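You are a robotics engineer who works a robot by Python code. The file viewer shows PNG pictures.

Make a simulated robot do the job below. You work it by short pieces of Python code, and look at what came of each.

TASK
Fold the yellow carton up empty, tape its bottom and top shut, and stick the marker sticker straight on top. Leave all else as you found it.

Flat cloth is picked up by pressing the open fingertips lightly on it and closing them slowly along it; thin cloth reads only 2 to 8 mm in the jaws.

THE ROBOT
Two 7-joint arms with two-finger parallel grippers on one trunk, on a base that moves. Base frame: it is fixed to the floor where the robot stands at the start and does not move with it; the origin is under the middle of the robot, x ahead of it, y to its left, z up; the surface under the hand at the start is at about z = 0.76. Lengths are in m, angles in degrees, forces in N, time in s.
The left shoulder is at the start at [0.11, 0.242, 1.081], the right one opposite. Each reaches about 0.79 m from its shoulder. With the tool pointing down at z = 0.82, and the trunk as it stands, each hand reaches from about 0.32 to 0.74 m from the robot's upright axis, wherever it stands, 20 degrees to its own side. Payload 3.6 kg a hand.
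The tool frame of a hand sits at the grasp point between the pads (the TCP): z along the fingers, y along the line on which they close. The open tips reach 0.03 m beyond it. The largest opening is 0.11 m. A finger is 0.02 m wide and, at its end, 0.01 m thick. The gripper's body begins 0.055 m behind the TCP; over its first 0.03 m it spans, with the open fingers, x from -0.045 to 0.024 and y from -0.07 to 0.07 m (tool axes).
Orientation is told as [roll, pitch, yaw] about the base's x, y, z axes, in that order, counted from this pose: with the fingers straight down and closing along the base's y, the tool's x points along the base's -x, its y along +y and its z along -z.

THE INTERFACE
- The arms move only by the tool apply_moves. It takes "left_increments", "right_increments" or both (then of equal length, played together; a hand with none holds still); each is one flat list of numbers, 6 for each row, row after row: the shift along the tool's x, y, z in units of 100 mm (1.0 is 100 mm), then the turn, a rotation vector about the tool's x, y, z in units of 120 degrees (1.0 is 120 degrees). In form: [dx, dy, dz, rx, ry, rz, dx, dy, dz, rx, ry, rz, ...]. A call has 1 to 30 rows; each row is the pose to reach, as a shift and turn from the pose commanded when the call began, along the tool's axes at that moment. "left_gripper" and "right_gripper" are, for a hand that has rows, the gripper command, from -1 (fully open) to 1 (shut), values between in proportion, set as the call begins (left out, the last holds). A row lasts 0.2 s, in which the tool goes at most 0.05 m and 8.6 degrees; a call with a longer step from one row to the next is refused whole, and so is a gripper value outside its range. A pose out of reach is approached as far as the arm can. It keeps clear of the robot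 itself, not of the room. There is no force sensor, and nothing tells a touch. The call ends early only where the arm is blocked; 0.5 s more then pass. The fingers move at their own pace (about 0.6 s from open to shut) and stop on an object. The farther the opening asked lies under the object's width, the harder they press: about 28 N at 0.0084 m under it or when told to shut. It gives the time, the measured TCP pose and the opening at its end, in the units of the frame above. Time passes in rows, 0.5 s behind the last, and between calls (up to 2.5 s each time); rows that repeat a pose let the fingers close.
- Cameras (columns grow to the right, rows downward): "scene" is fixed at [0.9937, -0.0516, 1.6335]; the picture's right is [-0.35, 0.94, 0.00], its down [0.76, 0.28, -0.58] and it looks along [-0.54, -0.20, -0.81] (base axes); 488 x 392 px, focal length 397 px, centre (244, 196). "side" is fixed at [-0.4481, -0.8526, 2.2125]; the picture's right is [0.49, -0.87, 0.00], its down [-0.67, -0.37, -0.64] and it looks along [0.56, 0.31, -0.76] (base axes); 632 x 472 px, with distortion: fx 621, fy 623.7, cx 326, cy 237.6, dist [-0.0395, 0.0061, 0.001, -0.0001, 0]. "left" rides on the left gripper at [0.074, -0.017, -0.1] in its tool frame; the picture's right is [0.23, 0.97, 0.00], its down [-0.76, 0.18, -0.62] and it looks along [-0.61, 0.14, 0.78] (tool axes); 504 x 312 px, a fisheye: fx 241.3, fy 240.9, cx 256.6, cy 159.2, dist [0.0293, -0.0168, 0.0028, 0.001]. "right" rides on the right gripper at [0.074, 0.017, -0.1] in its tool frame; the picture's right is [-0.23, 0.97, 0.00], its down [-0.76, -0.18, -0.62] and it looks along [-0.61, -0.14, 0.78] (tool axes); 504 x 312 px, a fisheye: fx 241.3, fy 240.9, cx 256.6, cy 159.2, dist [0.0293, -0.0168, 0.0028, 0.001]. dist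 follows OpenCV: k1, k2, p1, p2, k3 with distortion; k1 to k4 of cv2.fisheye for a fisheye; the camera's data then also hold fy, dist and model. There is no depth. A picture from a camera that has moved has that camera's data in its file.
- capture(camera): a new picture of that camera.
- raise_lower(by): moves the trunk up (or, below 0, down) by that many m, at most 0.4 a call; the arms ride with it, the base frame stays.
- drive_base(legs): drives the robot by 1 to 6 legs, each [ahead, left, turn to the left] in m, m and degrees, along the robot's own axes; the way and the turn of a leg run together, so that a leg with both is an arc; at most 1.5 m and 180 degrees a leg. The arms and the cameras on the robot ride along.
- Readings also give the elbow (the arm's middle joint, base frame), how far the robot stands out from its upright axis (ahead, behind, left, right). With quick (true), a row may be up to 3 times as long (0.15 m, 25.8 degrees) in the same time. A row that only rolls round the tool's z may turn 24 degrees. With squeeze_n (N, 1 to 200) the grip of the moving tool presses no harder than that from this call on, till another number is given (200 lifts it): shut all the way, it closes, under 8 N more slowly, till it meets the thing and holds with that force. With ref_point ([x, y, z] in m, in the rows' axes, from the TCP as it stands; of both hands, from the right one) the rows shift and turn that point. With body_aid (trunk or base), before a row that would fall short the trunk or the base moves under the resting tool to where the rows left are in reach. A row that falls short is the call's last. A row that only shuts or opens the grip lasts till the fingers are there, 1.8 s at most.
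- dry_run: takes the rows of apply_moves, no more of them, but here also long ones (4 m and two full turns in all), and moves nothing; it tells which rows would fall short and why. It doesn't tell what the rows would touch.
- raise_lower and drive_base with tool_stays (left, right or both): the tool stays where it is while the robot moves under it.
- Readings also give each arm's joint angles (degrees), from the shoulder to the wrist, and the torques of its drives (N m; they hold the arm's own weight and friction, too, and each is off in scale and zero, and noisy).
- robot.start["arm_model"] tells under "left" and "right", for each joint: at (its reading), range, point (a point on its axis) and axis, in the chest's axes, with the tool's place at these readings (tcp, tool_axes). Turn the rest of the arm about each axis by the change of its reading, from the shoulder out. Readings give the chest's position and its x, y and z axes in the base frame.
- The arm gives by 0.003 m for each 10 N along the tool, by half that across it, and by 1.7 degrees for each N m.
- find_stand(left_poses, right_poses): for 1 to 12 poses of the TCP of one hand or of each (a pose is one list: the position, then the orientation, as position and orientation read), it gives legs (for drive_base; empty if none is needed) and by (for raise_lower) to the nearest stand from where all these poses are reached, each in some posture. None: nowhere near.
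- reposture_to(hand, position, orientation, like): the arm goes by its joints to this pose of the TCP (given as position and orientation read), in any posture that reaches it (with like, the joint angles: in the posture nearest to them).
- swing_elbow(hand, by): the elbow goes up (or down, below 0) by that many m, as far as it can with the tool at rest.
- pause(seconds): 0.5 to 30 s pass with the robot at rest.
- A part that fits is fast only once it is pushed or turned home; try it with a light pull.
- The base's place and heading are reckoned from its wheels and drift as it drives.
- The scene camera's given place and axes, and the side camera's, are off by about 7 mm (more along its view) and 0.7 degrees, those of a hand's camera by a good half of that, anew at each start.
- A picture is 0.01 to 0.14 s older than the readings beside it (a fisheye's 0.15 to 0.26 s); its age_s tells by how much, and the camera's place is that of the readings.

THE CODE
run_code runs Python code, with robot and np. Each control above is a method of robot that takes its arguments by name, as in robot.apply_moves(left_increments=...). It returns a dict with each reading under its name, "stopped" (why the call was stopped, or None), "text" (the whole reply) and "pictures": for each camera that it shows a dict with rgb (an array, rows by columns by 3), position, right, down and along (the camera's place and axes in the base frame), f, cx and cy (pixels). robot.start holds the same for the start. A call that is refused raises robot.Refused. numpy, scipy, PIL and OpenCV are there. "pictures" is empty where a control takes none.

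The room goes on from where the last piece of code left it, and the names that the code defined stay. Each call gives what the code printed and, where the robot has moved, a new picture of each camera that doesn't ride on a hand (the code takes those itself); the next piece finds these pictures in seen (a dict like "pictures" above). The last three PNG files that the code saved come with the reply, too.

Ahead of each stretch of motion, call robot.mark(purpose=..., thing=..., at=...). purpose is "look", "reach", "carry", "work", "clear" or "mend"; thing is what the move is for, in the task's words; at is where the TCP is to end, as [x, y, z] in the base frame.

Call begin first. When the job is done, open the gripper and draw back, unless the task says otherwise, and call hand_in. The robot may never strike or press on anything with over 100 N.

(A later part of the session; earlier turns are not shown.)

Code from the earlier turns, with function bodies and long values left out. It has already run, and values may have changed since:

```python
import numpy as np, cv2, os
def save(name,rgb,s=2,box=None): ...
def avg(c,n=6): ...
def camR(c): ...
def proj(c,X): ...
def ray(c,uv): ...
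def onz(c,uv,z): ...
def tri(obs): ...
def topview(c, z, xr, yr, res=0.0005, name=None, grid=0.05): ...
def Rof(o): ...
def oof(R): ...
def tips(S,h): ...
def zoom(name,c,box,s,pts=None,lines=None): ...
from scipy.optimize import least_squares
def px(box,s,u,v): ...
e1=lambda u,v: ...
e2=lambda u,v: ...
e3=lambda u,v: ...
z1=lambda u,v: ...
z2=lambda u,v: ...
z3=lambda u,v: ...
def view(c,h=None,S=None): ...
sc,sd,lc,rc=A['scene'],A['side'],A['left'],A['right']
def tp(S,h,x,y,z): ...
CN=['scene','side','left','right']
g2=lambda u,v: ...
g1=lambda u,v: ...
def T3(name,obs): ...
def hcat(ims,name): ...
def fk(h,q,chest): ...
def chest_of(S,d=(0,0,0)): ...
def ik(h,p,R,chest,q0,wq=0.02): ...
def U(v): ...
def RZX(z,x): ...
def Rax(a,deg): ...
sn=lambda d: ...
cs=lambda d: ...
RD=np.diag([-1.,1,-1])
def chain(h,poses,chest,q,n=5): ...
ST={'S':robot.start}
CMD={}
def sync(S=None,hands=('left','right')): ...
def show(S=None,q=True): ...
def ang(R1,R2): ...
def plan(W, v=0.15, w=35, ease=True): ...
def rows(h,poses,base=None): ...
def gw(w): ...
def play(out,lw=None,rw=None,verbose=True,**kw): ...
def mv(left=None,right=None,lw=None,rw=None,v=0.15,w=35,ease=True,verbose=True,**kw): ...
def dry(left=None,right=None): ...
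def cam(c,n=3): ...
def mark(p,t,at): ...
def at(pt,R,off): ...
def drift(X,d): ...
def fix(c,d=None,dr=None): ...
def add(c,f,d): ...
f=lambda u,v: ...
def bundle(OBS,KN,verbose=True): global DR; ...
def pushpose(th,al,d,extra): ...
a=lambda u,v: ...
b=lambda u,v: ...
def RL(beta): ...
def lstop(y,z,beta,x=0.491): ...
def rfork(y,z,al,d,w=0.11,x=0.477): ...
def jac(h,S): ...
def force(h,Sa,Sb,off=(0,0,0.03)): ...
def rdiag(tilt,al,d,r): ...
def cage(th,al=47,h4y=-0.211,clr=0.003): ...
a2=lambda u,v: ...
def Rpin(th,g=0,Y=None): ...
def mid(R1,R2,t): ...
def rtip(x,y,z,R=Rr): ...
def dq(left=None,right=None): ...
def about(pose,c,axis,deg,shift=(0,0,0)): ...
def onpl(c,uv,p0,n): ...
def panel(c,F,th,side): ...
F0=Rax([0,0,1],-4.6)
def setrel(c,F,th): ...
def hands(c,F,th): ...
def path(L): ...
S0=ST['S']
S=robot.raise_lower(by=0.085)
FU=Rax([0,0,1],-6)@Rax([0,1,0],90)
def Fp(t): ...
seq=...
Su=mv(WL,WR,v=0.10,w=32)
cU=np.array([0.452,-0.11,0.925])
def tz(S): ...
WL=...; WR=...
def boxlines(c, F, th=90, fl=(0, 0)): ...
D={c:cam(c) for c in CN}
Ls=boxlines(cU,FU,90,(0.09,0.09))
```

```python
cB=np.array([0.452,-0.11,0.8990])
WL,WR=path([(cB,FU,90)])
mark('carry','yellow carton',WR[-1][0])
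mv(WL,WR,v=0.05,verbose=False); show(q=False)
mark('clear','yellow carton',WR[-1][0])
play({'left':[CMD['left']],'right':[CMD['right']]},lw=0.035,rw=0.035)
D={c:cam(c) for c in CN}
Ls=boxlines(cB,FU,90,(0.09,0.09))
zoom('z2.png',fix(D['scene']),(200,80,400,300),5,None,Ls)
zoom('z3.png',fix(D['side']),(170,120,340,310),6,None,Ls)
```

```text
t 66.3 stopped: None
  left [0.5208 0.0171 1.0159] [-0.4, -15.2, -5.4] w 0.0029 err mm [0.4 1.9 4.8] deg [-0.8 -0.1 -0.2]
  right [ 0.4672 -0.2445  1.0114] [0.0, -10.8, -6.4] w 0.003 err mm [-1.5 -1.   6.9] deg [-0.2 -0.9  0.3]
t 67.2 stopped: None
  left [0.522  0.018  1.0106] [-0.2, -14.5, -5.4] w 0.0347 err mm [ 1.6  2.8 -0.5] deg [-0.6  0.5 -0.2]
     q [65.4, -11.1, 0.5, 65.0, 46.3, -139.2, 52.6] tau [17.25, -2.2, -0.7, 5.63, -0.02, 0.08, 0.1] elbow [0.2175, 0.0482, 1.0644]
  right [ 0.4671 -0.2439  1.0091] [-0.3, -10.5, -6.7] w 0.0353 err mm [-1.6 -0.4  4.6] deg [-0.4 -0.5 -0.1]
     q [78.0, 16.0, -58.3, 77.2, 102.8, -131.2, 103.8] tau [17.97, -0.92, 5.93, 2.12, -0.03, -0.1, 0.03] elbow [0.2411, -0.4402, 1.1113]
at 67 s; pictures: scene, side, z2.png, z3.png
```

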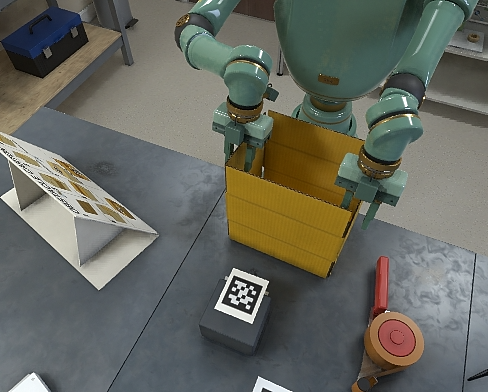

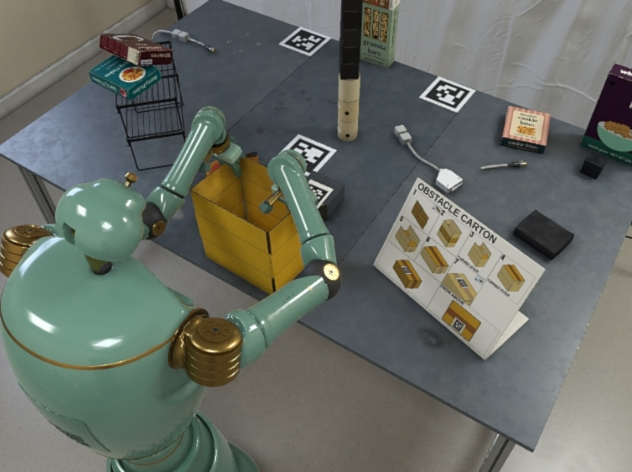

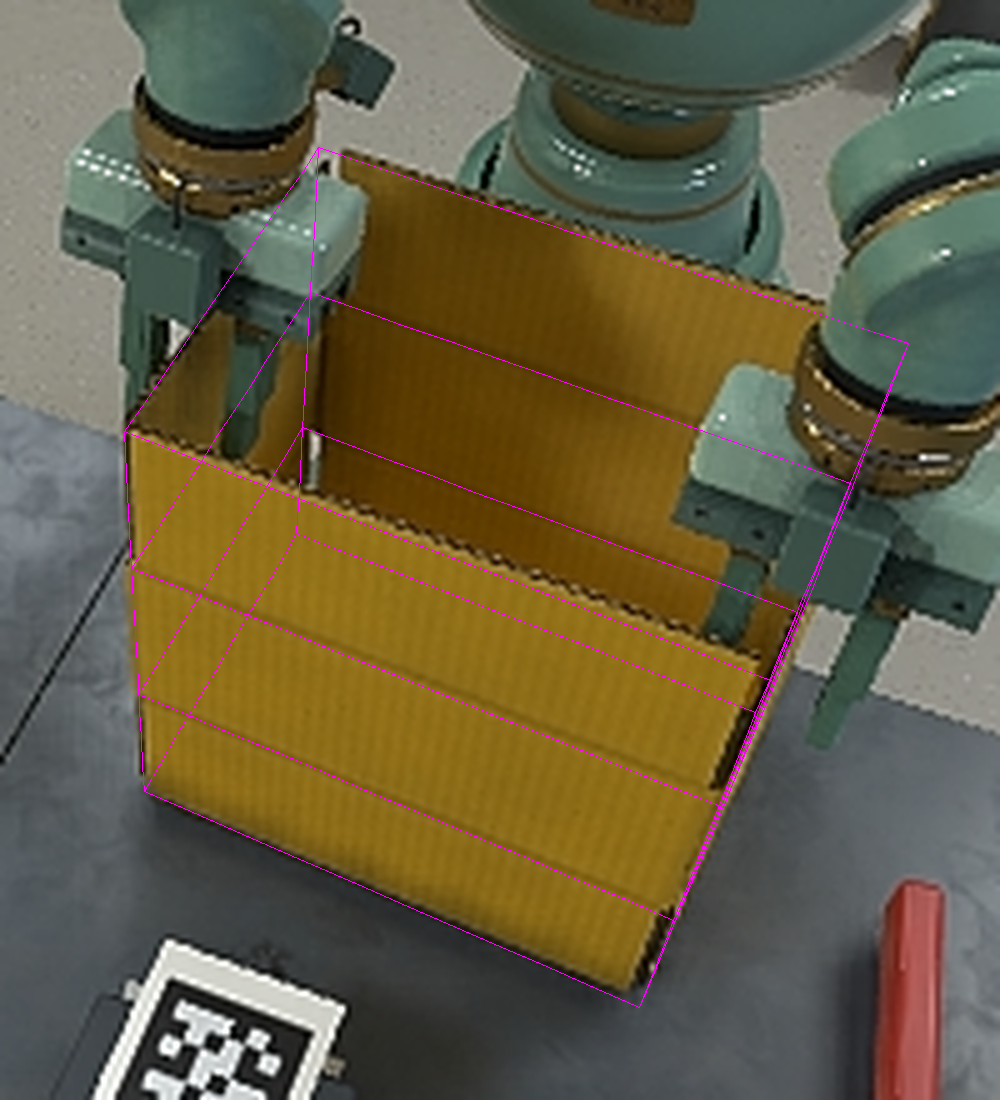

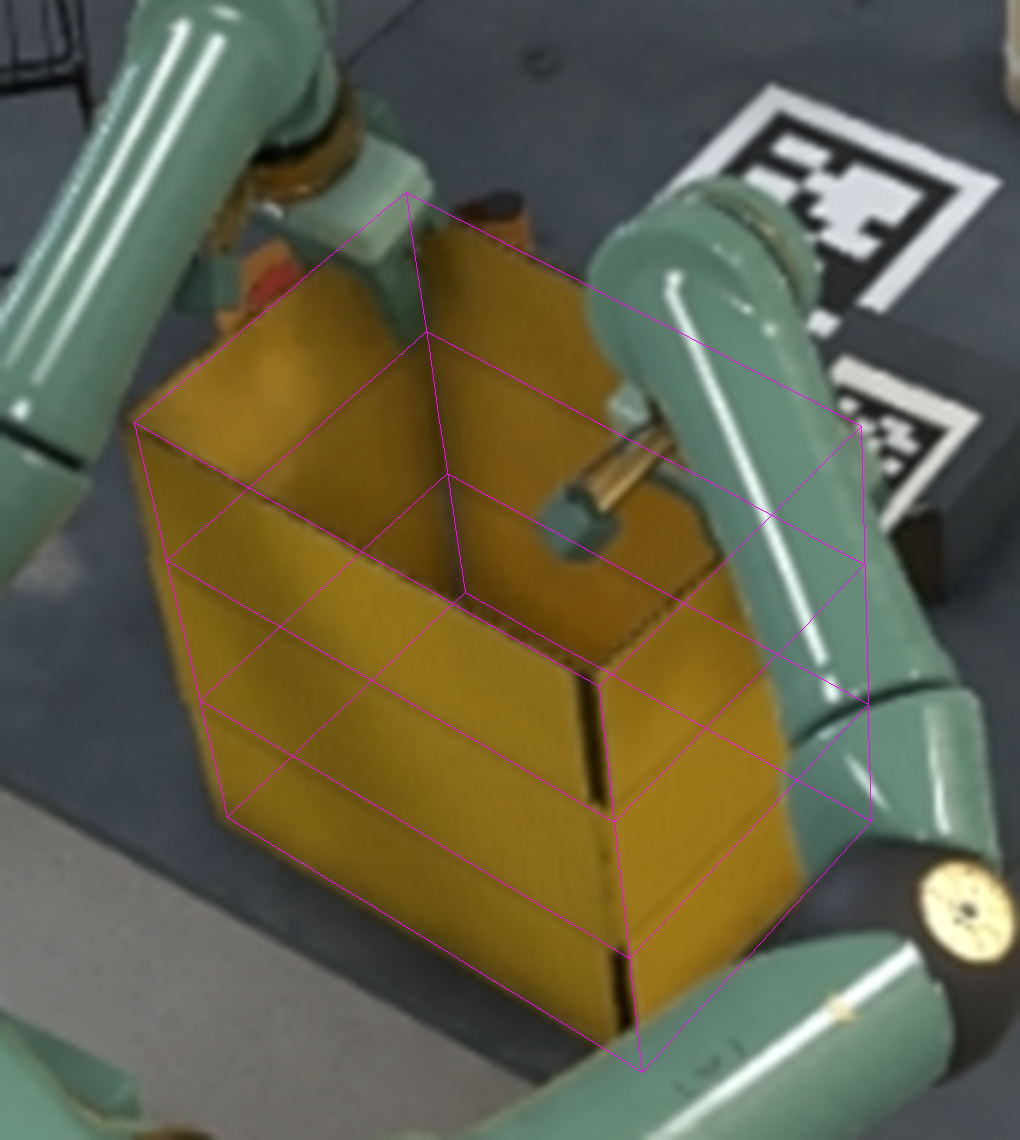

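```python
LO,WO,HH=0.263,0.183,0.099
def bpt(v,s,t,k):
    # v=(cx,cy,cz,yaw,theta); s=+1 left end, t=+1 far side, k height over the centre
    Rz=Rax([0,0,1],v[3]); e_=Rz[:,1]; w_=Rz[:,0]; u=-cs(v[4])*e_+sn(v[4])*w_
    return np.array(v[:3])+s*LO/2*e_+t*WO/2*u+np.array([0,0,k])
def fitbox(obs,v0,fixz=False):
    def res(v): return np.r_[np.concatenate([proj(fix(c),bpt(v,*m))[0]-u for c,u,m in obs]),(v[2]-v0[2])*(3000 if fixz else 100),(v[4]-v0[4])*0.02]
    s=least_squares(res,v0,x_scale=[.01,.01,.01,1,1]); print(np.round(s.x,4),np.round(s.fun,1)); return s.x
f1=lambda u,v:px((200,80),5,u,v); f2=lambda u,v:px((170,120),6,u,v); h_=HH/2
V=fitbox([(sc,f1(128,565),(-1,1,h_)),(sc,f1(722,793),(1,1,h_)),(sc,f1(137,690),(-1,1,-h_)),(sc,f1(675,908),(1,1,-h_)),(sc,f1(310,428),(-1,-1,-h_)),
 (sd,f2(605,808),(-1,-1,h_)),(sd,f2(620,947),(-1,-1,-h_)),(sd,f2(150,555),(1,-1,h_)),(sd,f2(185,700),(1,-1,-h_))],[0.452,-0.11,0.9,-6,88])
zoom('z1.png',fix(D['left']),(0,0,504,312),2.5)
zoom('z2.png',fix(D['right']),(0,0,504,312),2.5)
```

```text
[ 0.4504 -0.1081  0.9021 -4.8939 86.6333] [-0.2 -0.2  0.4  0.  -0.5  0.1  0.2 -0.   0.4  0.1  0.1  0.5  0.2  0.1
  0.1  0.3 -0.  -0.6  0.2 -0. ]
at 67 s; pictures: z1.png, z2.png
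```

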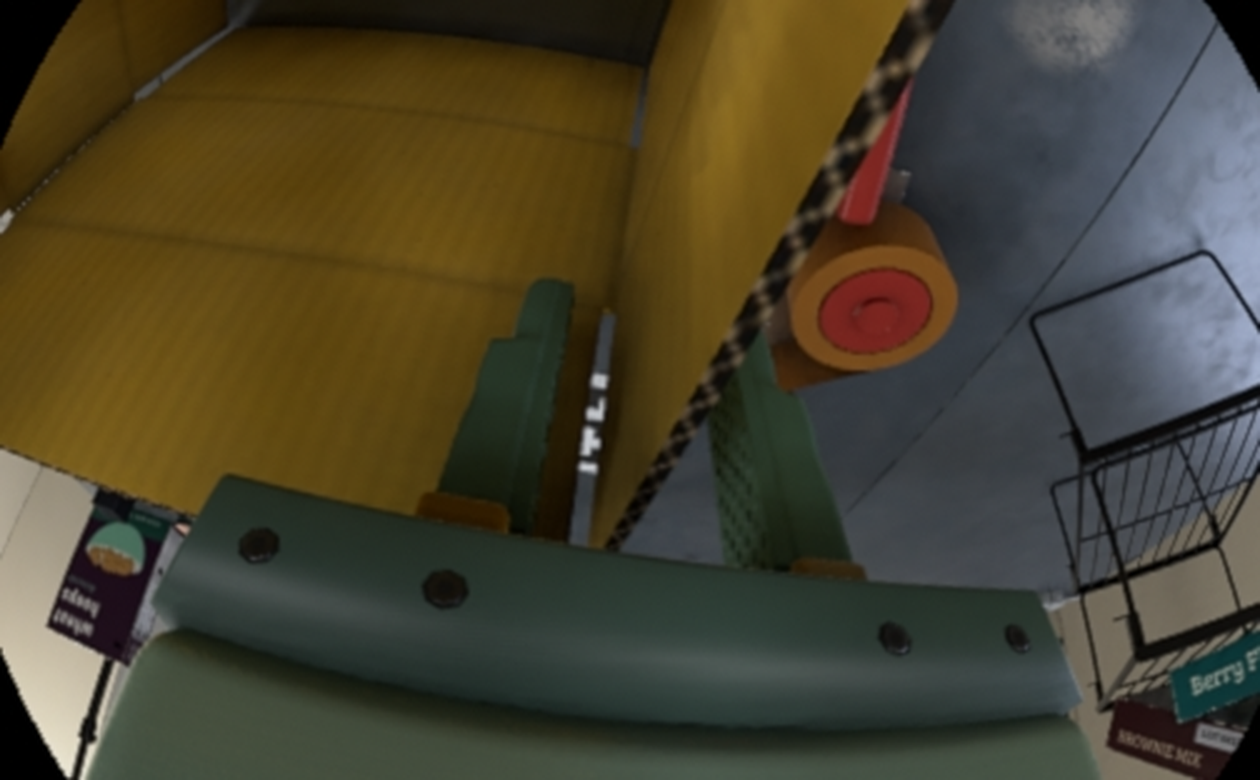

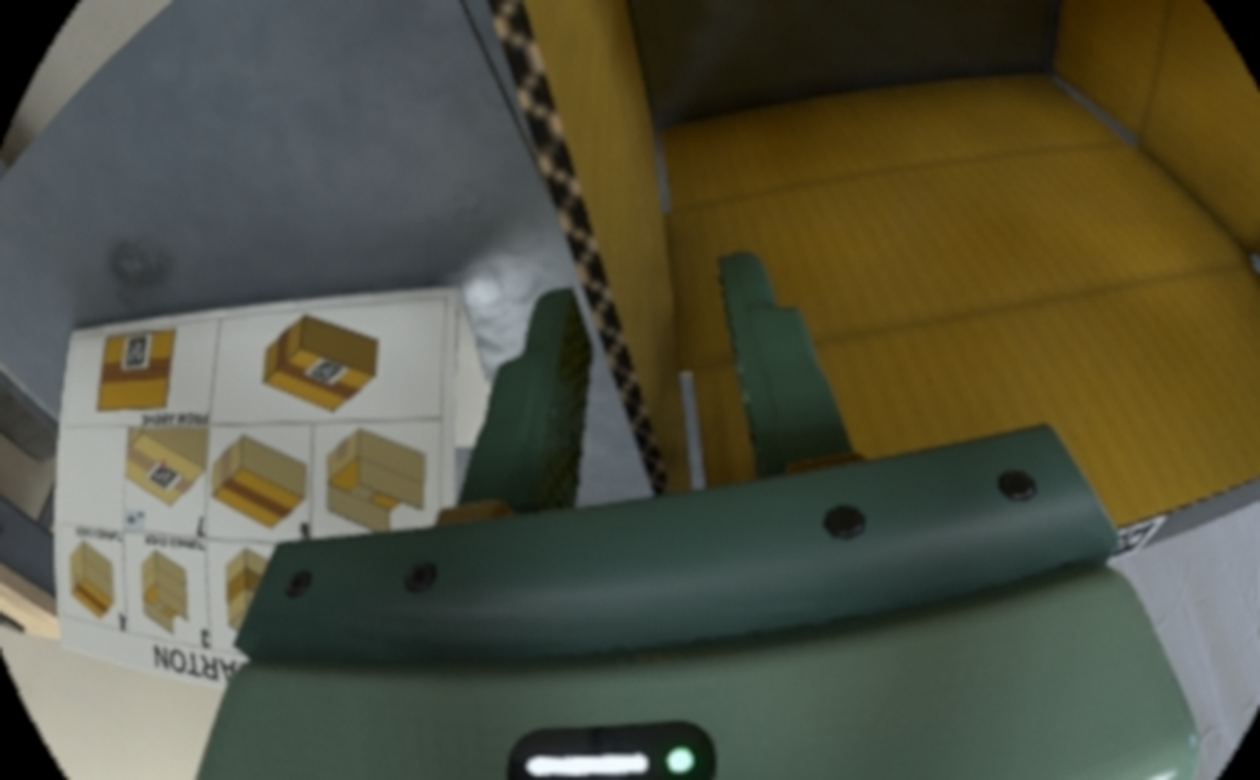

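```python
def shortpose(V,side,phi,lean,w=0.04,g=5,r=0.053,uo=0.022,gap=0.0):
    Rz=Rax([0,0,1],V[3]-(90-V[4])*0.6); Rb=Rax([0,0,1],V[3]); up=np.array([0,0,1.])
    hinge=np.array(V[:3])+side*0.130*Rb[:,1]+uo*Rz[:,0]+np.array([0,0,HH/2])
    inw=-side*Rz[:,1]; d=cs(phi)*up+sn(phi)*inw; no=-cs(phi)*inw+sn(phi)*up
    R=Rz@Rax([1,0,0],-side*lean)@Rax([0,1,0],-g)@RD
    k=np.clip((phi-(90-lean))/10,0,1)   # inner corner, then outer corner of the tip
    c=hinge+(r-0.008*k)*d+(0.002+gap)*no
    return at(c,R,[0,side*(w/2+0.008*k),0.03]),R
steps=[(0,8,0.008),(20,14,0),(45,20,0),(70,20,0),(95,20,0),(122,20,0)]
WL=[shortpose(V,1,p,l,gap=g_) for p,l,g_ in steps]; WR=[shortpose(V,-1,p,l,gap=g_) for p,l,g_ in steps]
for a_,b_ in zip(WL,WR): print(np.round(a_[0],3),np.round(b_[0],3))
print(dq(WL,WR))
S=ST['S']
chain('left',[(str(i),p,R) for i,(p,R) in enumerate(WL)],chest_of(S),np.array(S['left_joint angles']),n=2)
```

```text
[0.48  0.014 1.037] [ 0.459 -0.234  1.037]
[ 0.477 -0.009  1.036] [ 0.462 -0.212  1.036]
[ 0.475 -0.025  1.025] [ 0.464 -0.196  1.025]
[ 0.474 -0.038  1.007] [ 0.466 -0.183  1.007]
[ 0.473 -0.042  0.987] [ 0.466 -0.179  0.987]
[ 0.474 -0.036  0.967] [ 0.465 -0.185  0.967]
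every row is in reach
left 0 [  71.  -23.   25.   67.   46. -164.   59.] 7.6 0.8 elbow [ 0.22 -0.    1.09]
left 1 [  70.  -23.   24.   66.   54. -164.   64.] 11.0 1.2 elbow [ 0.22 -0.    1.09]
left 2 [  68.  -23.   24.   67.   61. -164.   66.] 8.5 1.1 elbow [ 0.21 -0.    1.08]
left 3 [  65.  -23.   20.   69.   64. -164.   69.] 0.6 0.1 elbow [ 0.2  -0.01  1.07]
left 4 [  62.  -21.   16.   68.   63. -158.   65.] 0.0 0.0 elbow [0.2  0.   1.05]
left 5 [  60.  -18.   13.   68.   62. -152.   62.] 0.0 0.0 elbow [0.2  0.02 1.04]
at 67 s; pictures: scene, side
```

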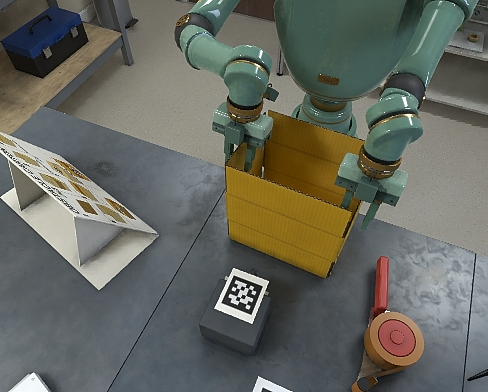

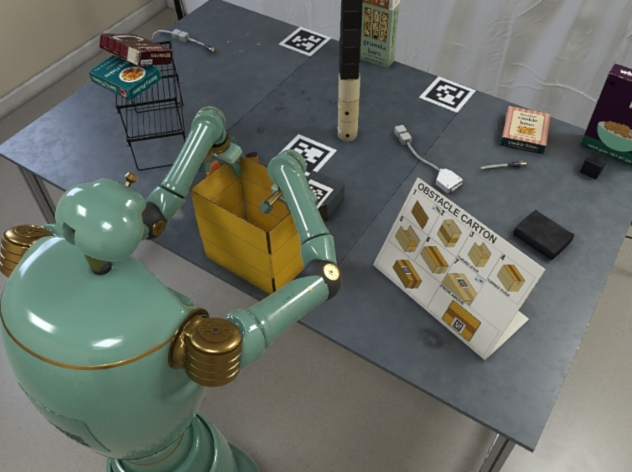

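```python
mark('reach','yellow carton',CMD['left'][0])
S=robot.swing_elbow(hand='left',by=0.07); ST['S']=S; show()
print(dq(WL,WR))
```

```text
t 69.0 stopped: None
  left [0.5225 0.0181 1.0104] [-0.1, -14.5, -5.4] w 0.0347 err mm [ 2.1  2.9 -0.7] deg [-0.5  0.5 -0.2]
     q [81.4, 17.7, -59.0, 64.9, 94.0, -114.0, 69.7] tau [17.06, 0.69, 5.74, 3.01, 0.03, 0.0, 0.01] elbow [0.2397, 0.1765, 1.1316]
  right [ 0.4675 -0.2437  1.0089] [-0.3, -10.4, -6.7] w 0.0353 err mm [-1.2 -0.2  4.4] deg [-0.4 -0.4 -0.1]
     q [78.0, 16.0, -58.3, 77.1, 102.7, -131.1, 103.7] tau [17.7, -0.54, 5.85, 2.53, 0.0, -0.15, 0.08] elbow [0.2411, -0.4402, 1.1113]
every row is in reach
at 69 s; pictures: scene, side
```

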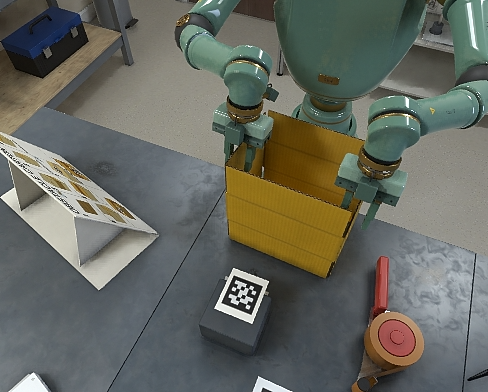

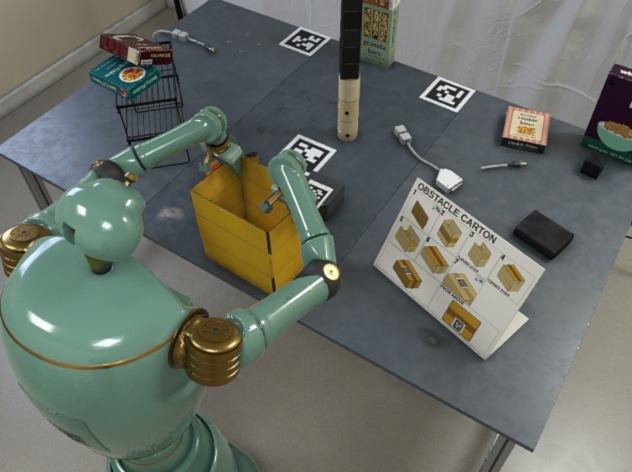

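```python
sync()
steps=[(0,8,0.008),(20,14,0),(45,20,0),(75,20,0)]
WL=[shortpose(V,1,p,l,gap=g_) for p,l,g_ in steps]; WR=[shortpose(V,-1,p,l,gap=g_) for p,l,g_ in steps]
mark('work','yellow carton',WR[-1][0])
mv(WL,WR,lw=0.04,rw=0.04,v=0.06,w=22)
D={c:cam(c) for c in CN}
def Vlines(V,fl=(0,0)): return boxlines(V[:3],Rax([0,0,1],V[3])@Rax([0,1,0],90),V[4],fl)
zoom('z1.png',fix(D['scene']),(200,80,400,300),5,None,Vlines(V,(0,0.09)))
hcat([zoom(None,fix(D['left']),(0,0,504,312),1.6),zoom(None,fix(D['right']),(0,0,504,312),1.6)],'z2.png')
zoom('z3.png',fix(D['side']),(170,120,340,310),6,None,Vlines(V,(0,0.09)))
```

```text
t 71.6 stopped: None
  left [ 0.4741 -0.0378  1.0045] [-19.9, -4.9, -5.2] w 0.0404 err mm [0.4 1.8 2. ] deg [ 0.2 -0.2  0. ]
     q [76.5, 18.6, -53.9, 69.6, 110.6, -113.2, 72.9] tau [13.26, -3.52, 3.98, 3.24, 0.91, 1.0, 0.04] elbow [0.2331, 0.1841, 1.1071]
  right [ 0.4651 -0.1828  1.0038] [19.9, -4.5, -8.6] w 0.0406 err mm [-0.6 -1.6  1.3] deg [-0.1  0.2  0. ]
     q [71.7, 11.8, -47.8, 74.5, 99.8, -116.7, 94.1] tau [14.84, -3.98, 3.88, 3.45, 0.73, 1.04, 0.09] elbow [0.2354, -0.419, 1.0826]
at 72 s; pictures: scene, side, z1.png, z2.png, z3.png
```

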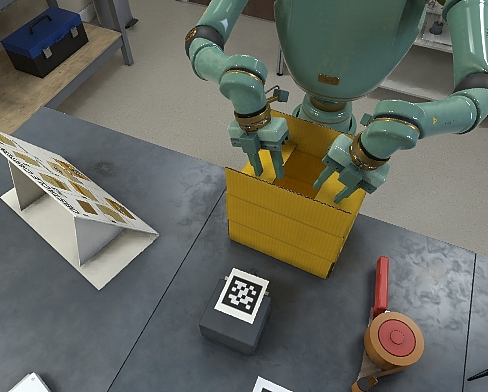

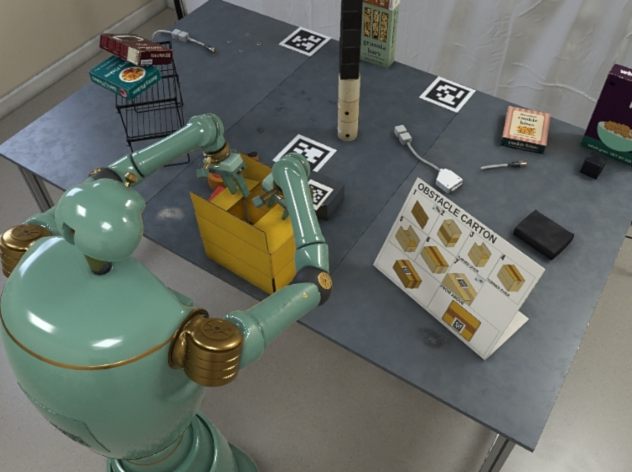

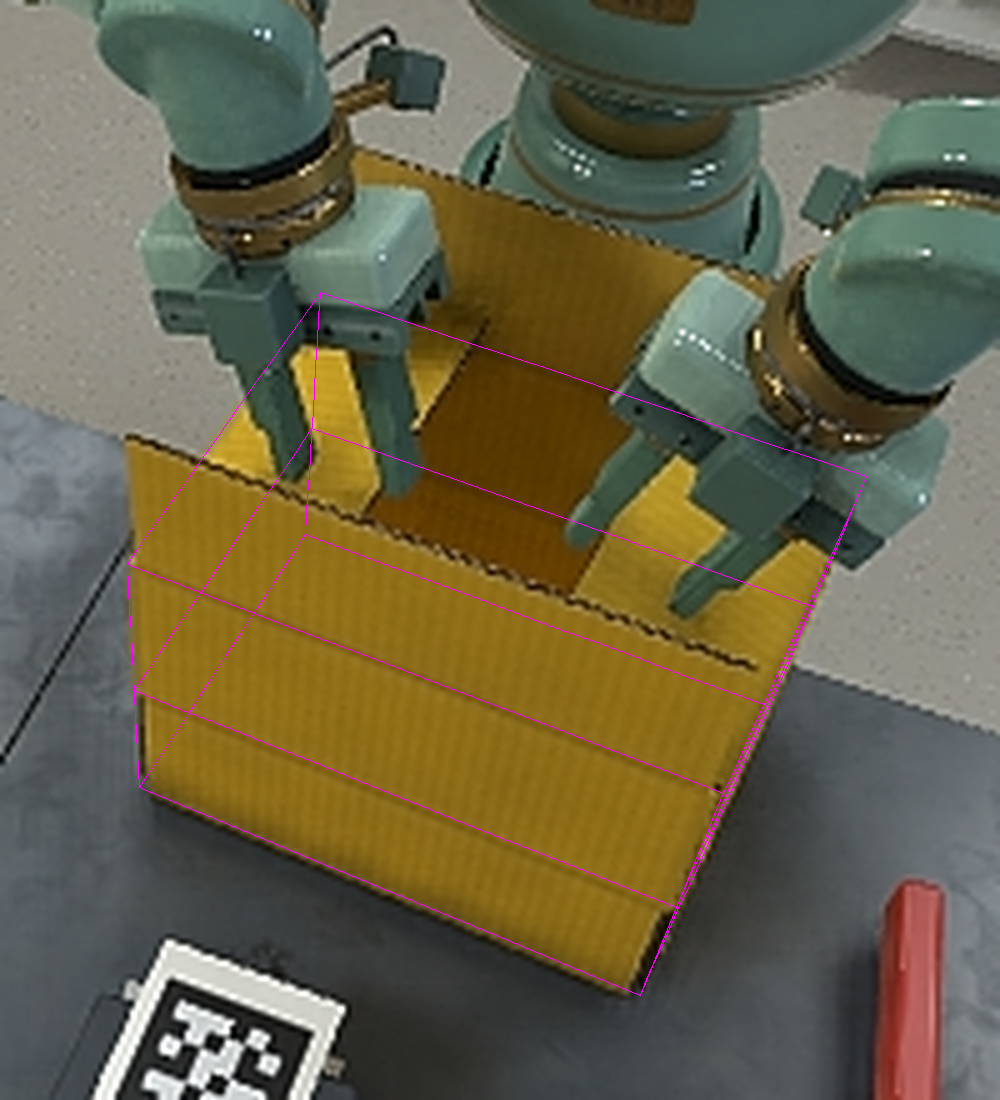

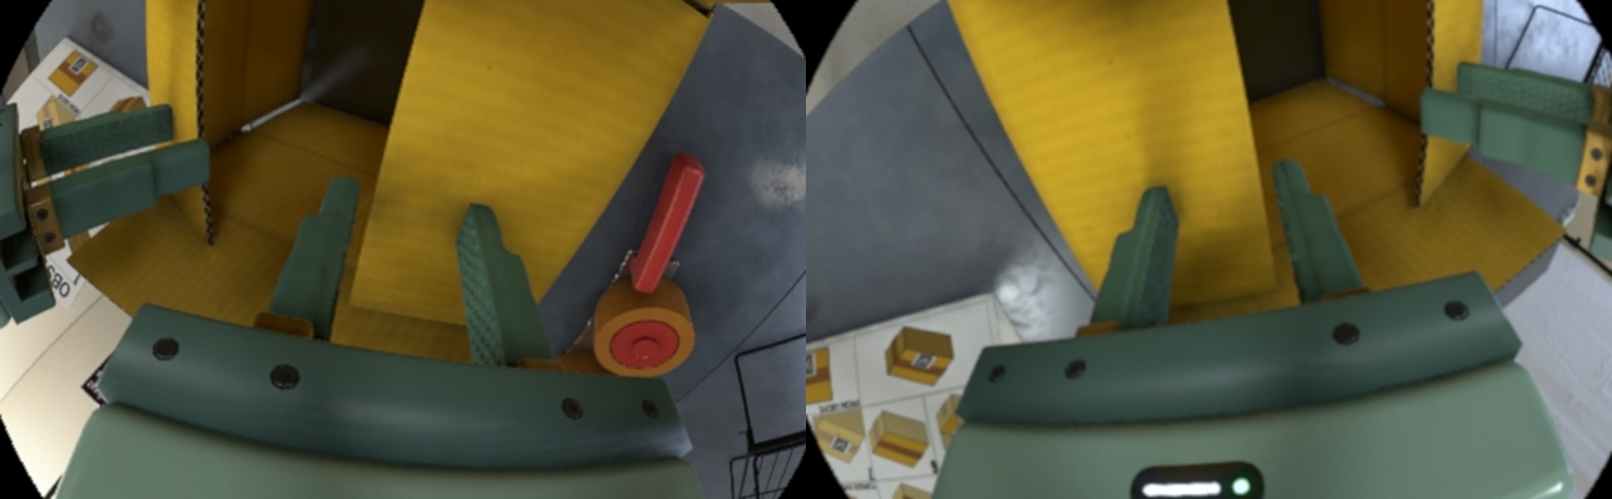

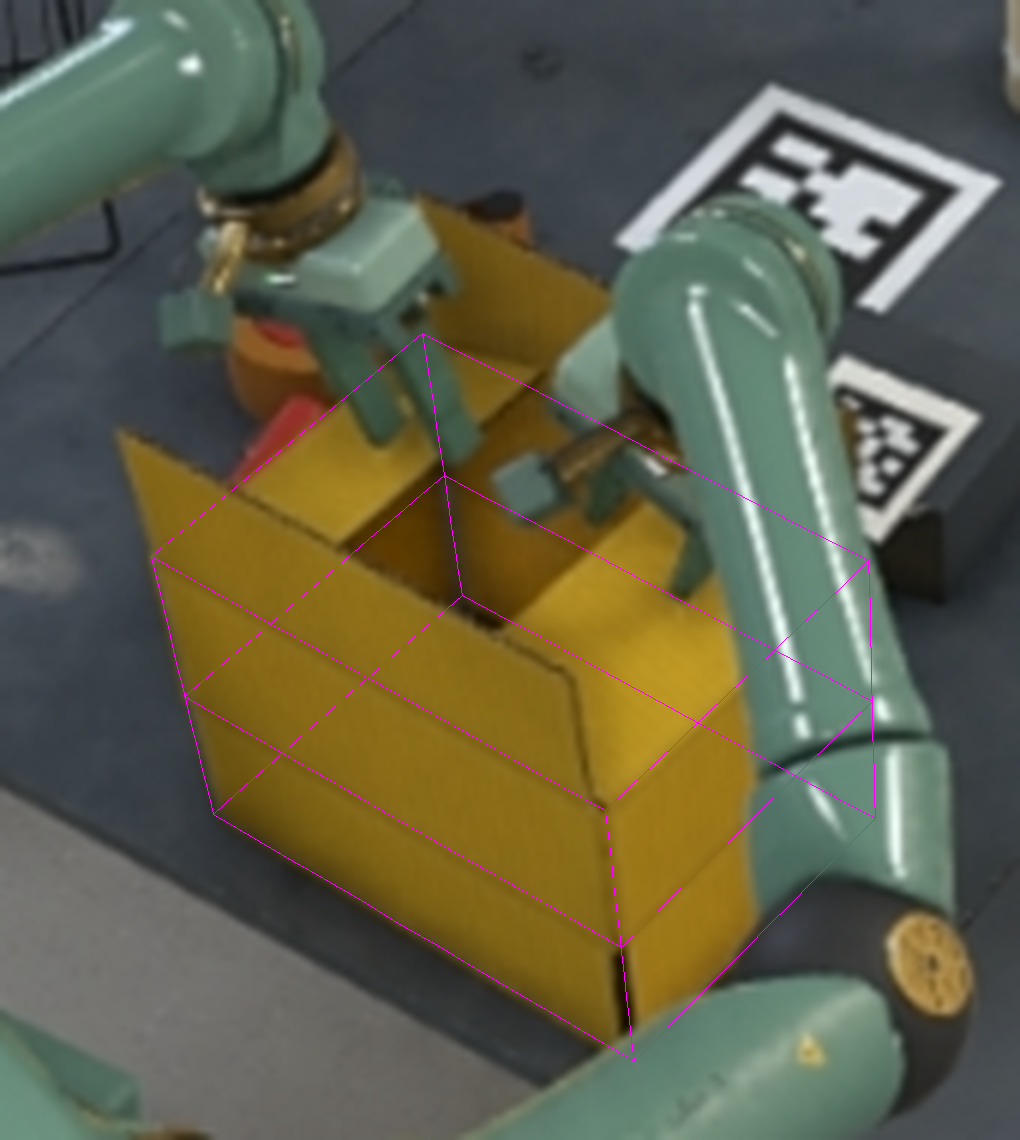

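```python
def err(h,S=None):
    S=S or ST['S']; return (np.array(S[h+'_position'])-CMD[h][0])*1000
WL=[shortpose(V,1,p,20) for p in (88,102)]; WR=[shortpose(V,-1,p,20) for p in (88,102)]
mark('work','yellow carton',shortpose(V,-1,125,20)[0])
mv(WL,WR,v=0.04)
if max(err('left')[2],err('right')[2])<5:
    WL=[shortpose(V,1,p,20) for p in (114,126)]; WR=[shortpose(V,-1,p,20) for p in (114,126)]
    mv(WL,WR,v=0.04)
D={c:cam(c) for c in CN}
zoom('z1.png',fix(D['scene']),(200,80,400,300),5,None,Vlines(V,(0,0.09)))
hcat([zoom(None,fix(D['left']),(0,0,504,312),1.6),zoom(None,fix(D['right']),(0,0,504,312),1.6)],'z2.png')
zoom('z3.png',fix(D['side']),(170,120,340,310),6,None,Vlines(V,(0,0.09)))
```

```text
t 72.7 stopped: None
  left [ 0.4733 -0.0429  0.9852] [-20.2, -4.9, -4.9] w 0.0401 err mm [-0.2 -1.9  3.4] deg [-0.1 -0.2  0.3]
     q [74.6, 17.9, -53.9, 68.8, 108.1, -110.8, 70.8] tau [14.31, -1.44, 4.14, 2.68, 0.32, 0.51, 0.03] elbow [0.2288, 0.1785, 1.103]
  right [ 0.4646 -0.1792  0.9846] [20.2, -4.5, -8.6] w 0.0399 err mm [-1.3  0.6  2.8] deg [0.2 0.2 0. ]
     q [69.4, 11.6, -47.9, 74.2, 96.7, -113.9, 91.8] tau [14.52, -1.31, 3.97, 3.1, 0.28, 0.3, 0.04] elbow [0.2303, -0.4188, 1.0717]
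t 74.0 stopped: None
  left [ 0.4742 -0.0379  0.9668] [-20.7, -4.9, -5.1] w 0.0392 err mm [-0.1 -3.7  2.4] deg [-0.6 -0.1  0. ]
     q [72.4, 18.4, -53.4, 68.4, 106.1, -108.5, 67.8] tau [14.57, 2.09, 4.63, 2.08, -0.41, -0.25, 0.02] elbow [0.2231, 0.1829, 1.0869]
  right [ 0.4642 -0.1856  0.9663] [20.5, -4.4, -8.6] w 0.0397 err mm [-0.9  1.   1.9] deg [0.5 0.2 0.1]
     q [67.3, 12.3, -47.6, 74.3, 94.8, -111.5, 89.3] tau [15.36, 1.42, 4.63, 2.46, -0.42, -0.4, -0.03] elbow [0.2219, -0.4197, 1.0593]
at 74 s; pictures: scene, side, z1.png, z2.png, z3.png
```

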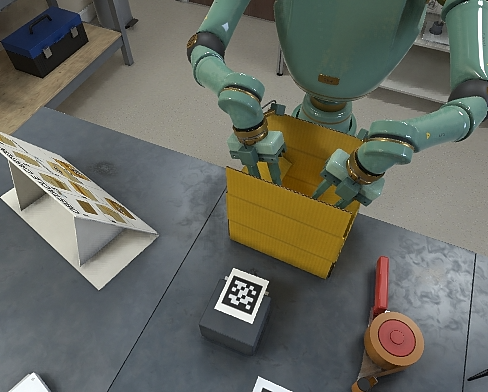

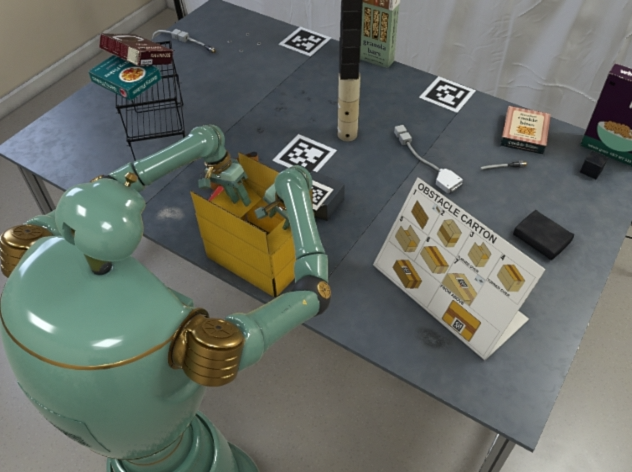

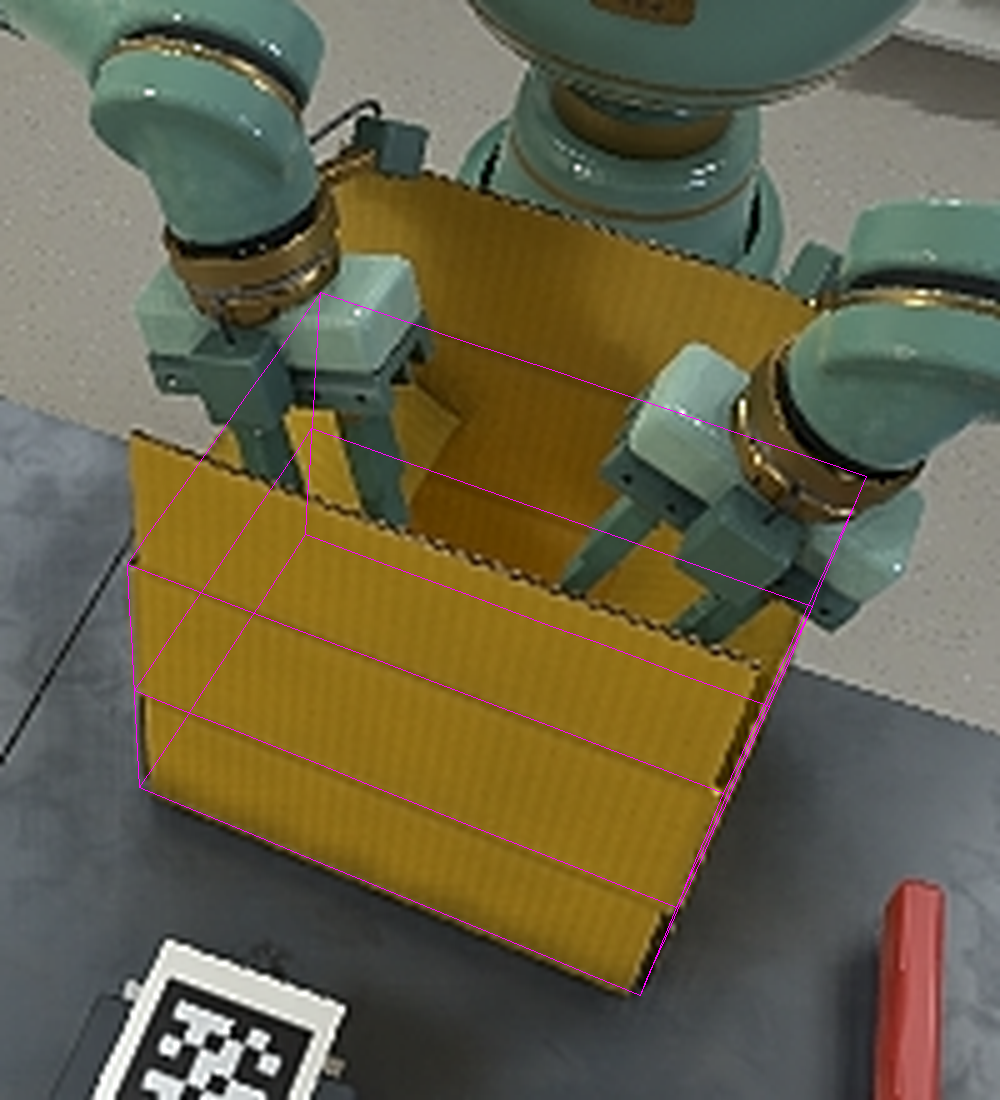

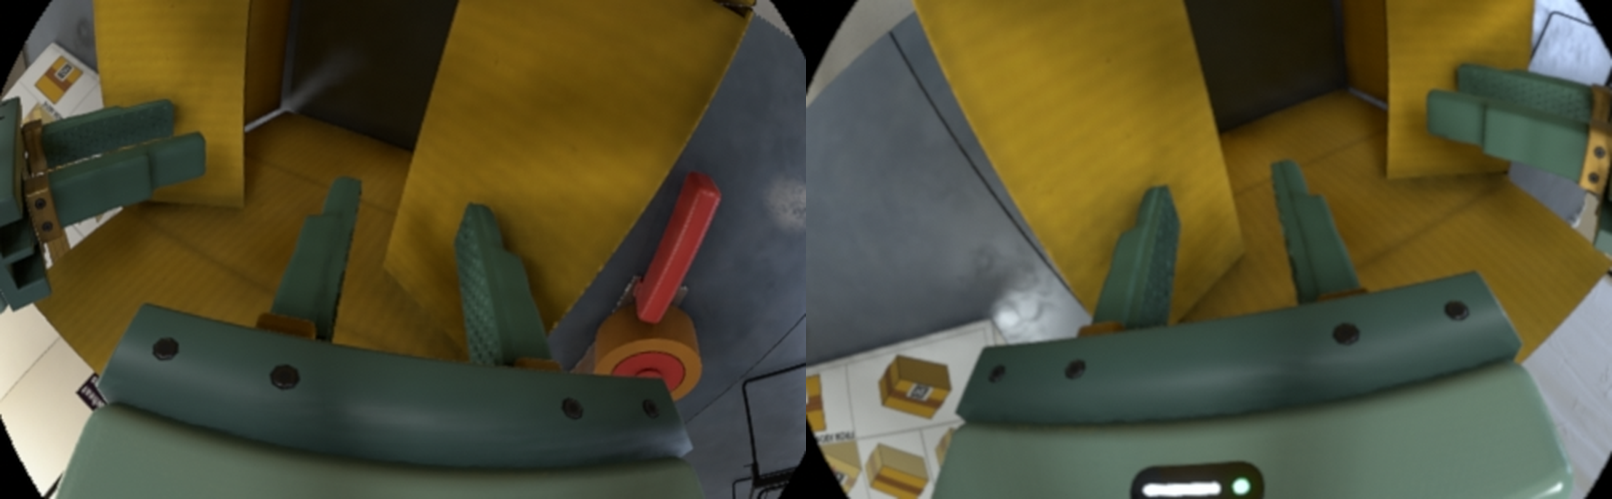

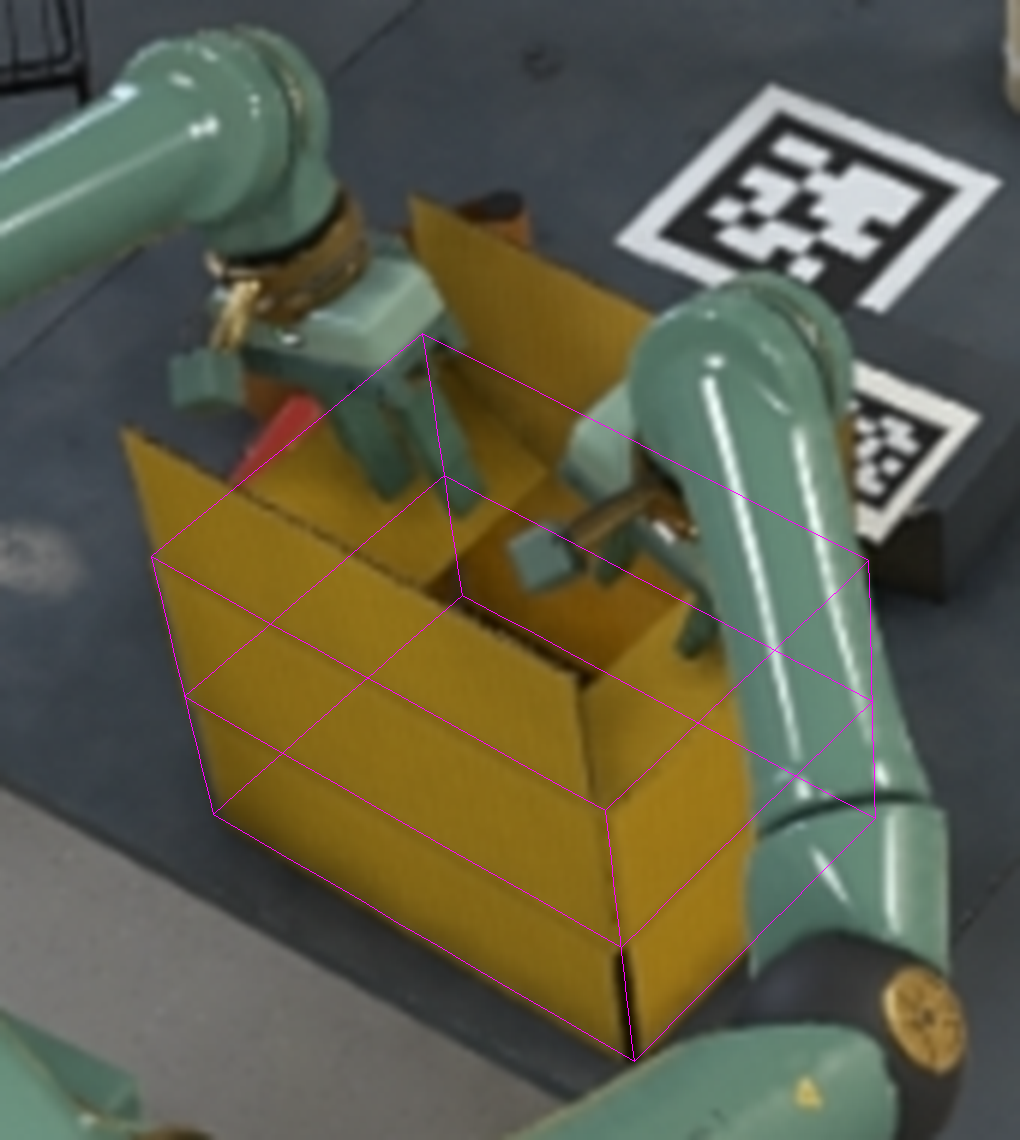

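```python
def longpose(V,side,t,phi,r,lean=20,g=6,yo=0.06,gap=0.0):
    # side: +1 left hand, -1 right hand; t: +1 far flap, -1 near flap
    Rb=Rax([0,0,1],V[3]); up=np.array([0,0,1.])
    hinge=np.array(V[:3])+t*0.090*Rb[:,0]+side*yo*Rb[:,1]+np.array([0,0,HH/2])
    inw=-t*Rb[:,0]; d=cs(phi)*up+sn(phi)*inw; no=-cs(phi)*inw+sn(phi)*up
    R=Rb@Rax([1,0,0],-side*lean)@Rax([0,1,0],-g)@RD
    c=hinge+r*d+(0.002+gap)*no
    return at(c,R,[t*0.01,side*0.008,0.03]),R
def up_(pose,d): return pose[0]+np.array(d),pose[1]
WL=[shortpose(V,1,100,20),shortpose(V,1,70,20,gap=0.004),up_(shortpose(V,1,70,20),(0.01,0,0.06)),up_(longpose(V,1,1,0,0.11),(-0.03,0,0))]
WR=[shortpose(V,-1,100,20),shortpose(V,-1,70,20,gap=0.004),up_(shortpose(V,-1,70,20),(-0.015,0,0.06)),up_(longpose(V,-1,-1,0,0.11),(0.03,0,0))]
st=[(0,0.108,0.012),(0,0.078,0.008),(20,0.075,0),(45,0.068,0),(70,0.06,0),(91,0.055,0)]
WL2=[longpose(V,1,1,p,r,gap=g_) for p,r,g_ in st]; WR2=[longpose(V,-1,-1,p,r,gap=g_) for p,r,g_ in st]
t_=dq(WL+WL2,WR+WR2); print(t_)
if 'every row' in t_:
    mark('reach','yellow carton',WR[-1][0])
    mv(WL,WR,lw=0.0,rw=0.0,v=0.09)
    D={c:cam(c) for c in CN}
    zoom('z1.png',fix(D['scene']),(200,80,400,300),5,None,Vlines(V,(0,0.09)))
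    hcat([zoom(None,fix(D['left']),(0,0,504,312),1.6),zoom(None,fix(D['right']),(0,0,504,312),1.6)],'z2.png')
    zoom('z3.png',fix(D['side']),(170,120,340,310),6,None,Vlines(V,(0,0.09)))
```

```text
left hand would fall short: row 5, 6 (row 5: the arm is stretched; short by 0.016 m and 0.0 degrees; another posture of the arm reaches the last pose; with body_aid the robot looks for a place from which the rows are in reach)
at 74 s; pictures: scene, side
```

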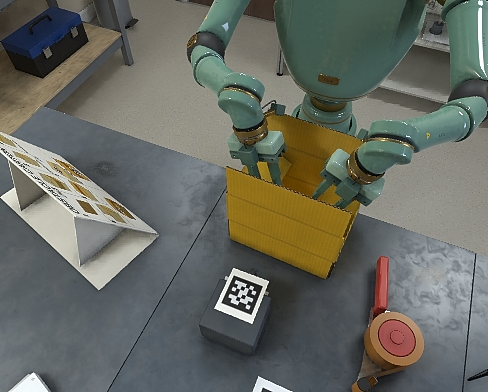

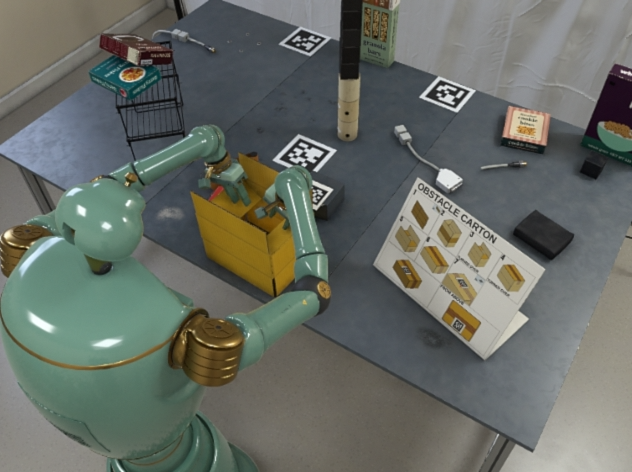

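```python
WL[-1]=up_(longpose(V,1,1,0,0.11,g=15),(-0.03,0,0))
gs=[18,18,15,11,8,6]
WL2=[longpose(V,1,1,p,r,gap=g_,g=gg) for (p,r,g_),gg in zip(st,gs)]
t_=dq(WL+WL2,WR+WR2); print(t_)
if 'every row' in t_:
    mark('reach','yellow carton',WR[-1][0])
    mv(WL,WR,lw=0.0,rw=0.0,v=0.09)
    D={c:cam(c) for c in CN}
    zoom('z1.png',fix(D['scene']),(200,80,400,300),5,None,Vlines(V,(0,0.09)))
    hcat([zoom(None,fix(D['left']),(0,0,504,312),1.6),zoom(None,fix(D['right']),(0,0,504,312),1.6)],'z2.png')
    zoom('z3.png',fix(D['side']),(170,120,340,310),6,None,Vlines(V,(0,0.09)))
```

```text
every row is in reach
t 76.7 stopped: None
  left [ 0.5189 -0.0546  1.0939] [-20.9, -14.2, 0.3] w 0.0001 err mm [-0.5 -1.6 -0.1] deg [-0.2 -0.1 -0.1]
     q [87.0, 14.0, -52.9, 62.5, 105.9, -109.9, 73.5] tau [17.02, 0.47, 5.57, 3.15, 0.1, 0.41, 0.07] elbow [0.2496, 0.1584, 1.1611]
  right [ 0.3711 -0.1609  1.0893] [20.3, -5.4, -7.0] w 0.0001 err mm [ 0.7  0.3 -2.1] deg [ 0.2  0.2 -0. ]
     q [80.3, 18.8, -54.5, 99.7, 118.8, -124.7, 121.6] tau [16.07, -0.91, 6.58, 1.14, 0.13, 0.15, -0.02] elbow [0.2426, -0.4574, 1.1252]
at 77 s; pictures: scene, side, z1.png, z2.png, z3.png
```

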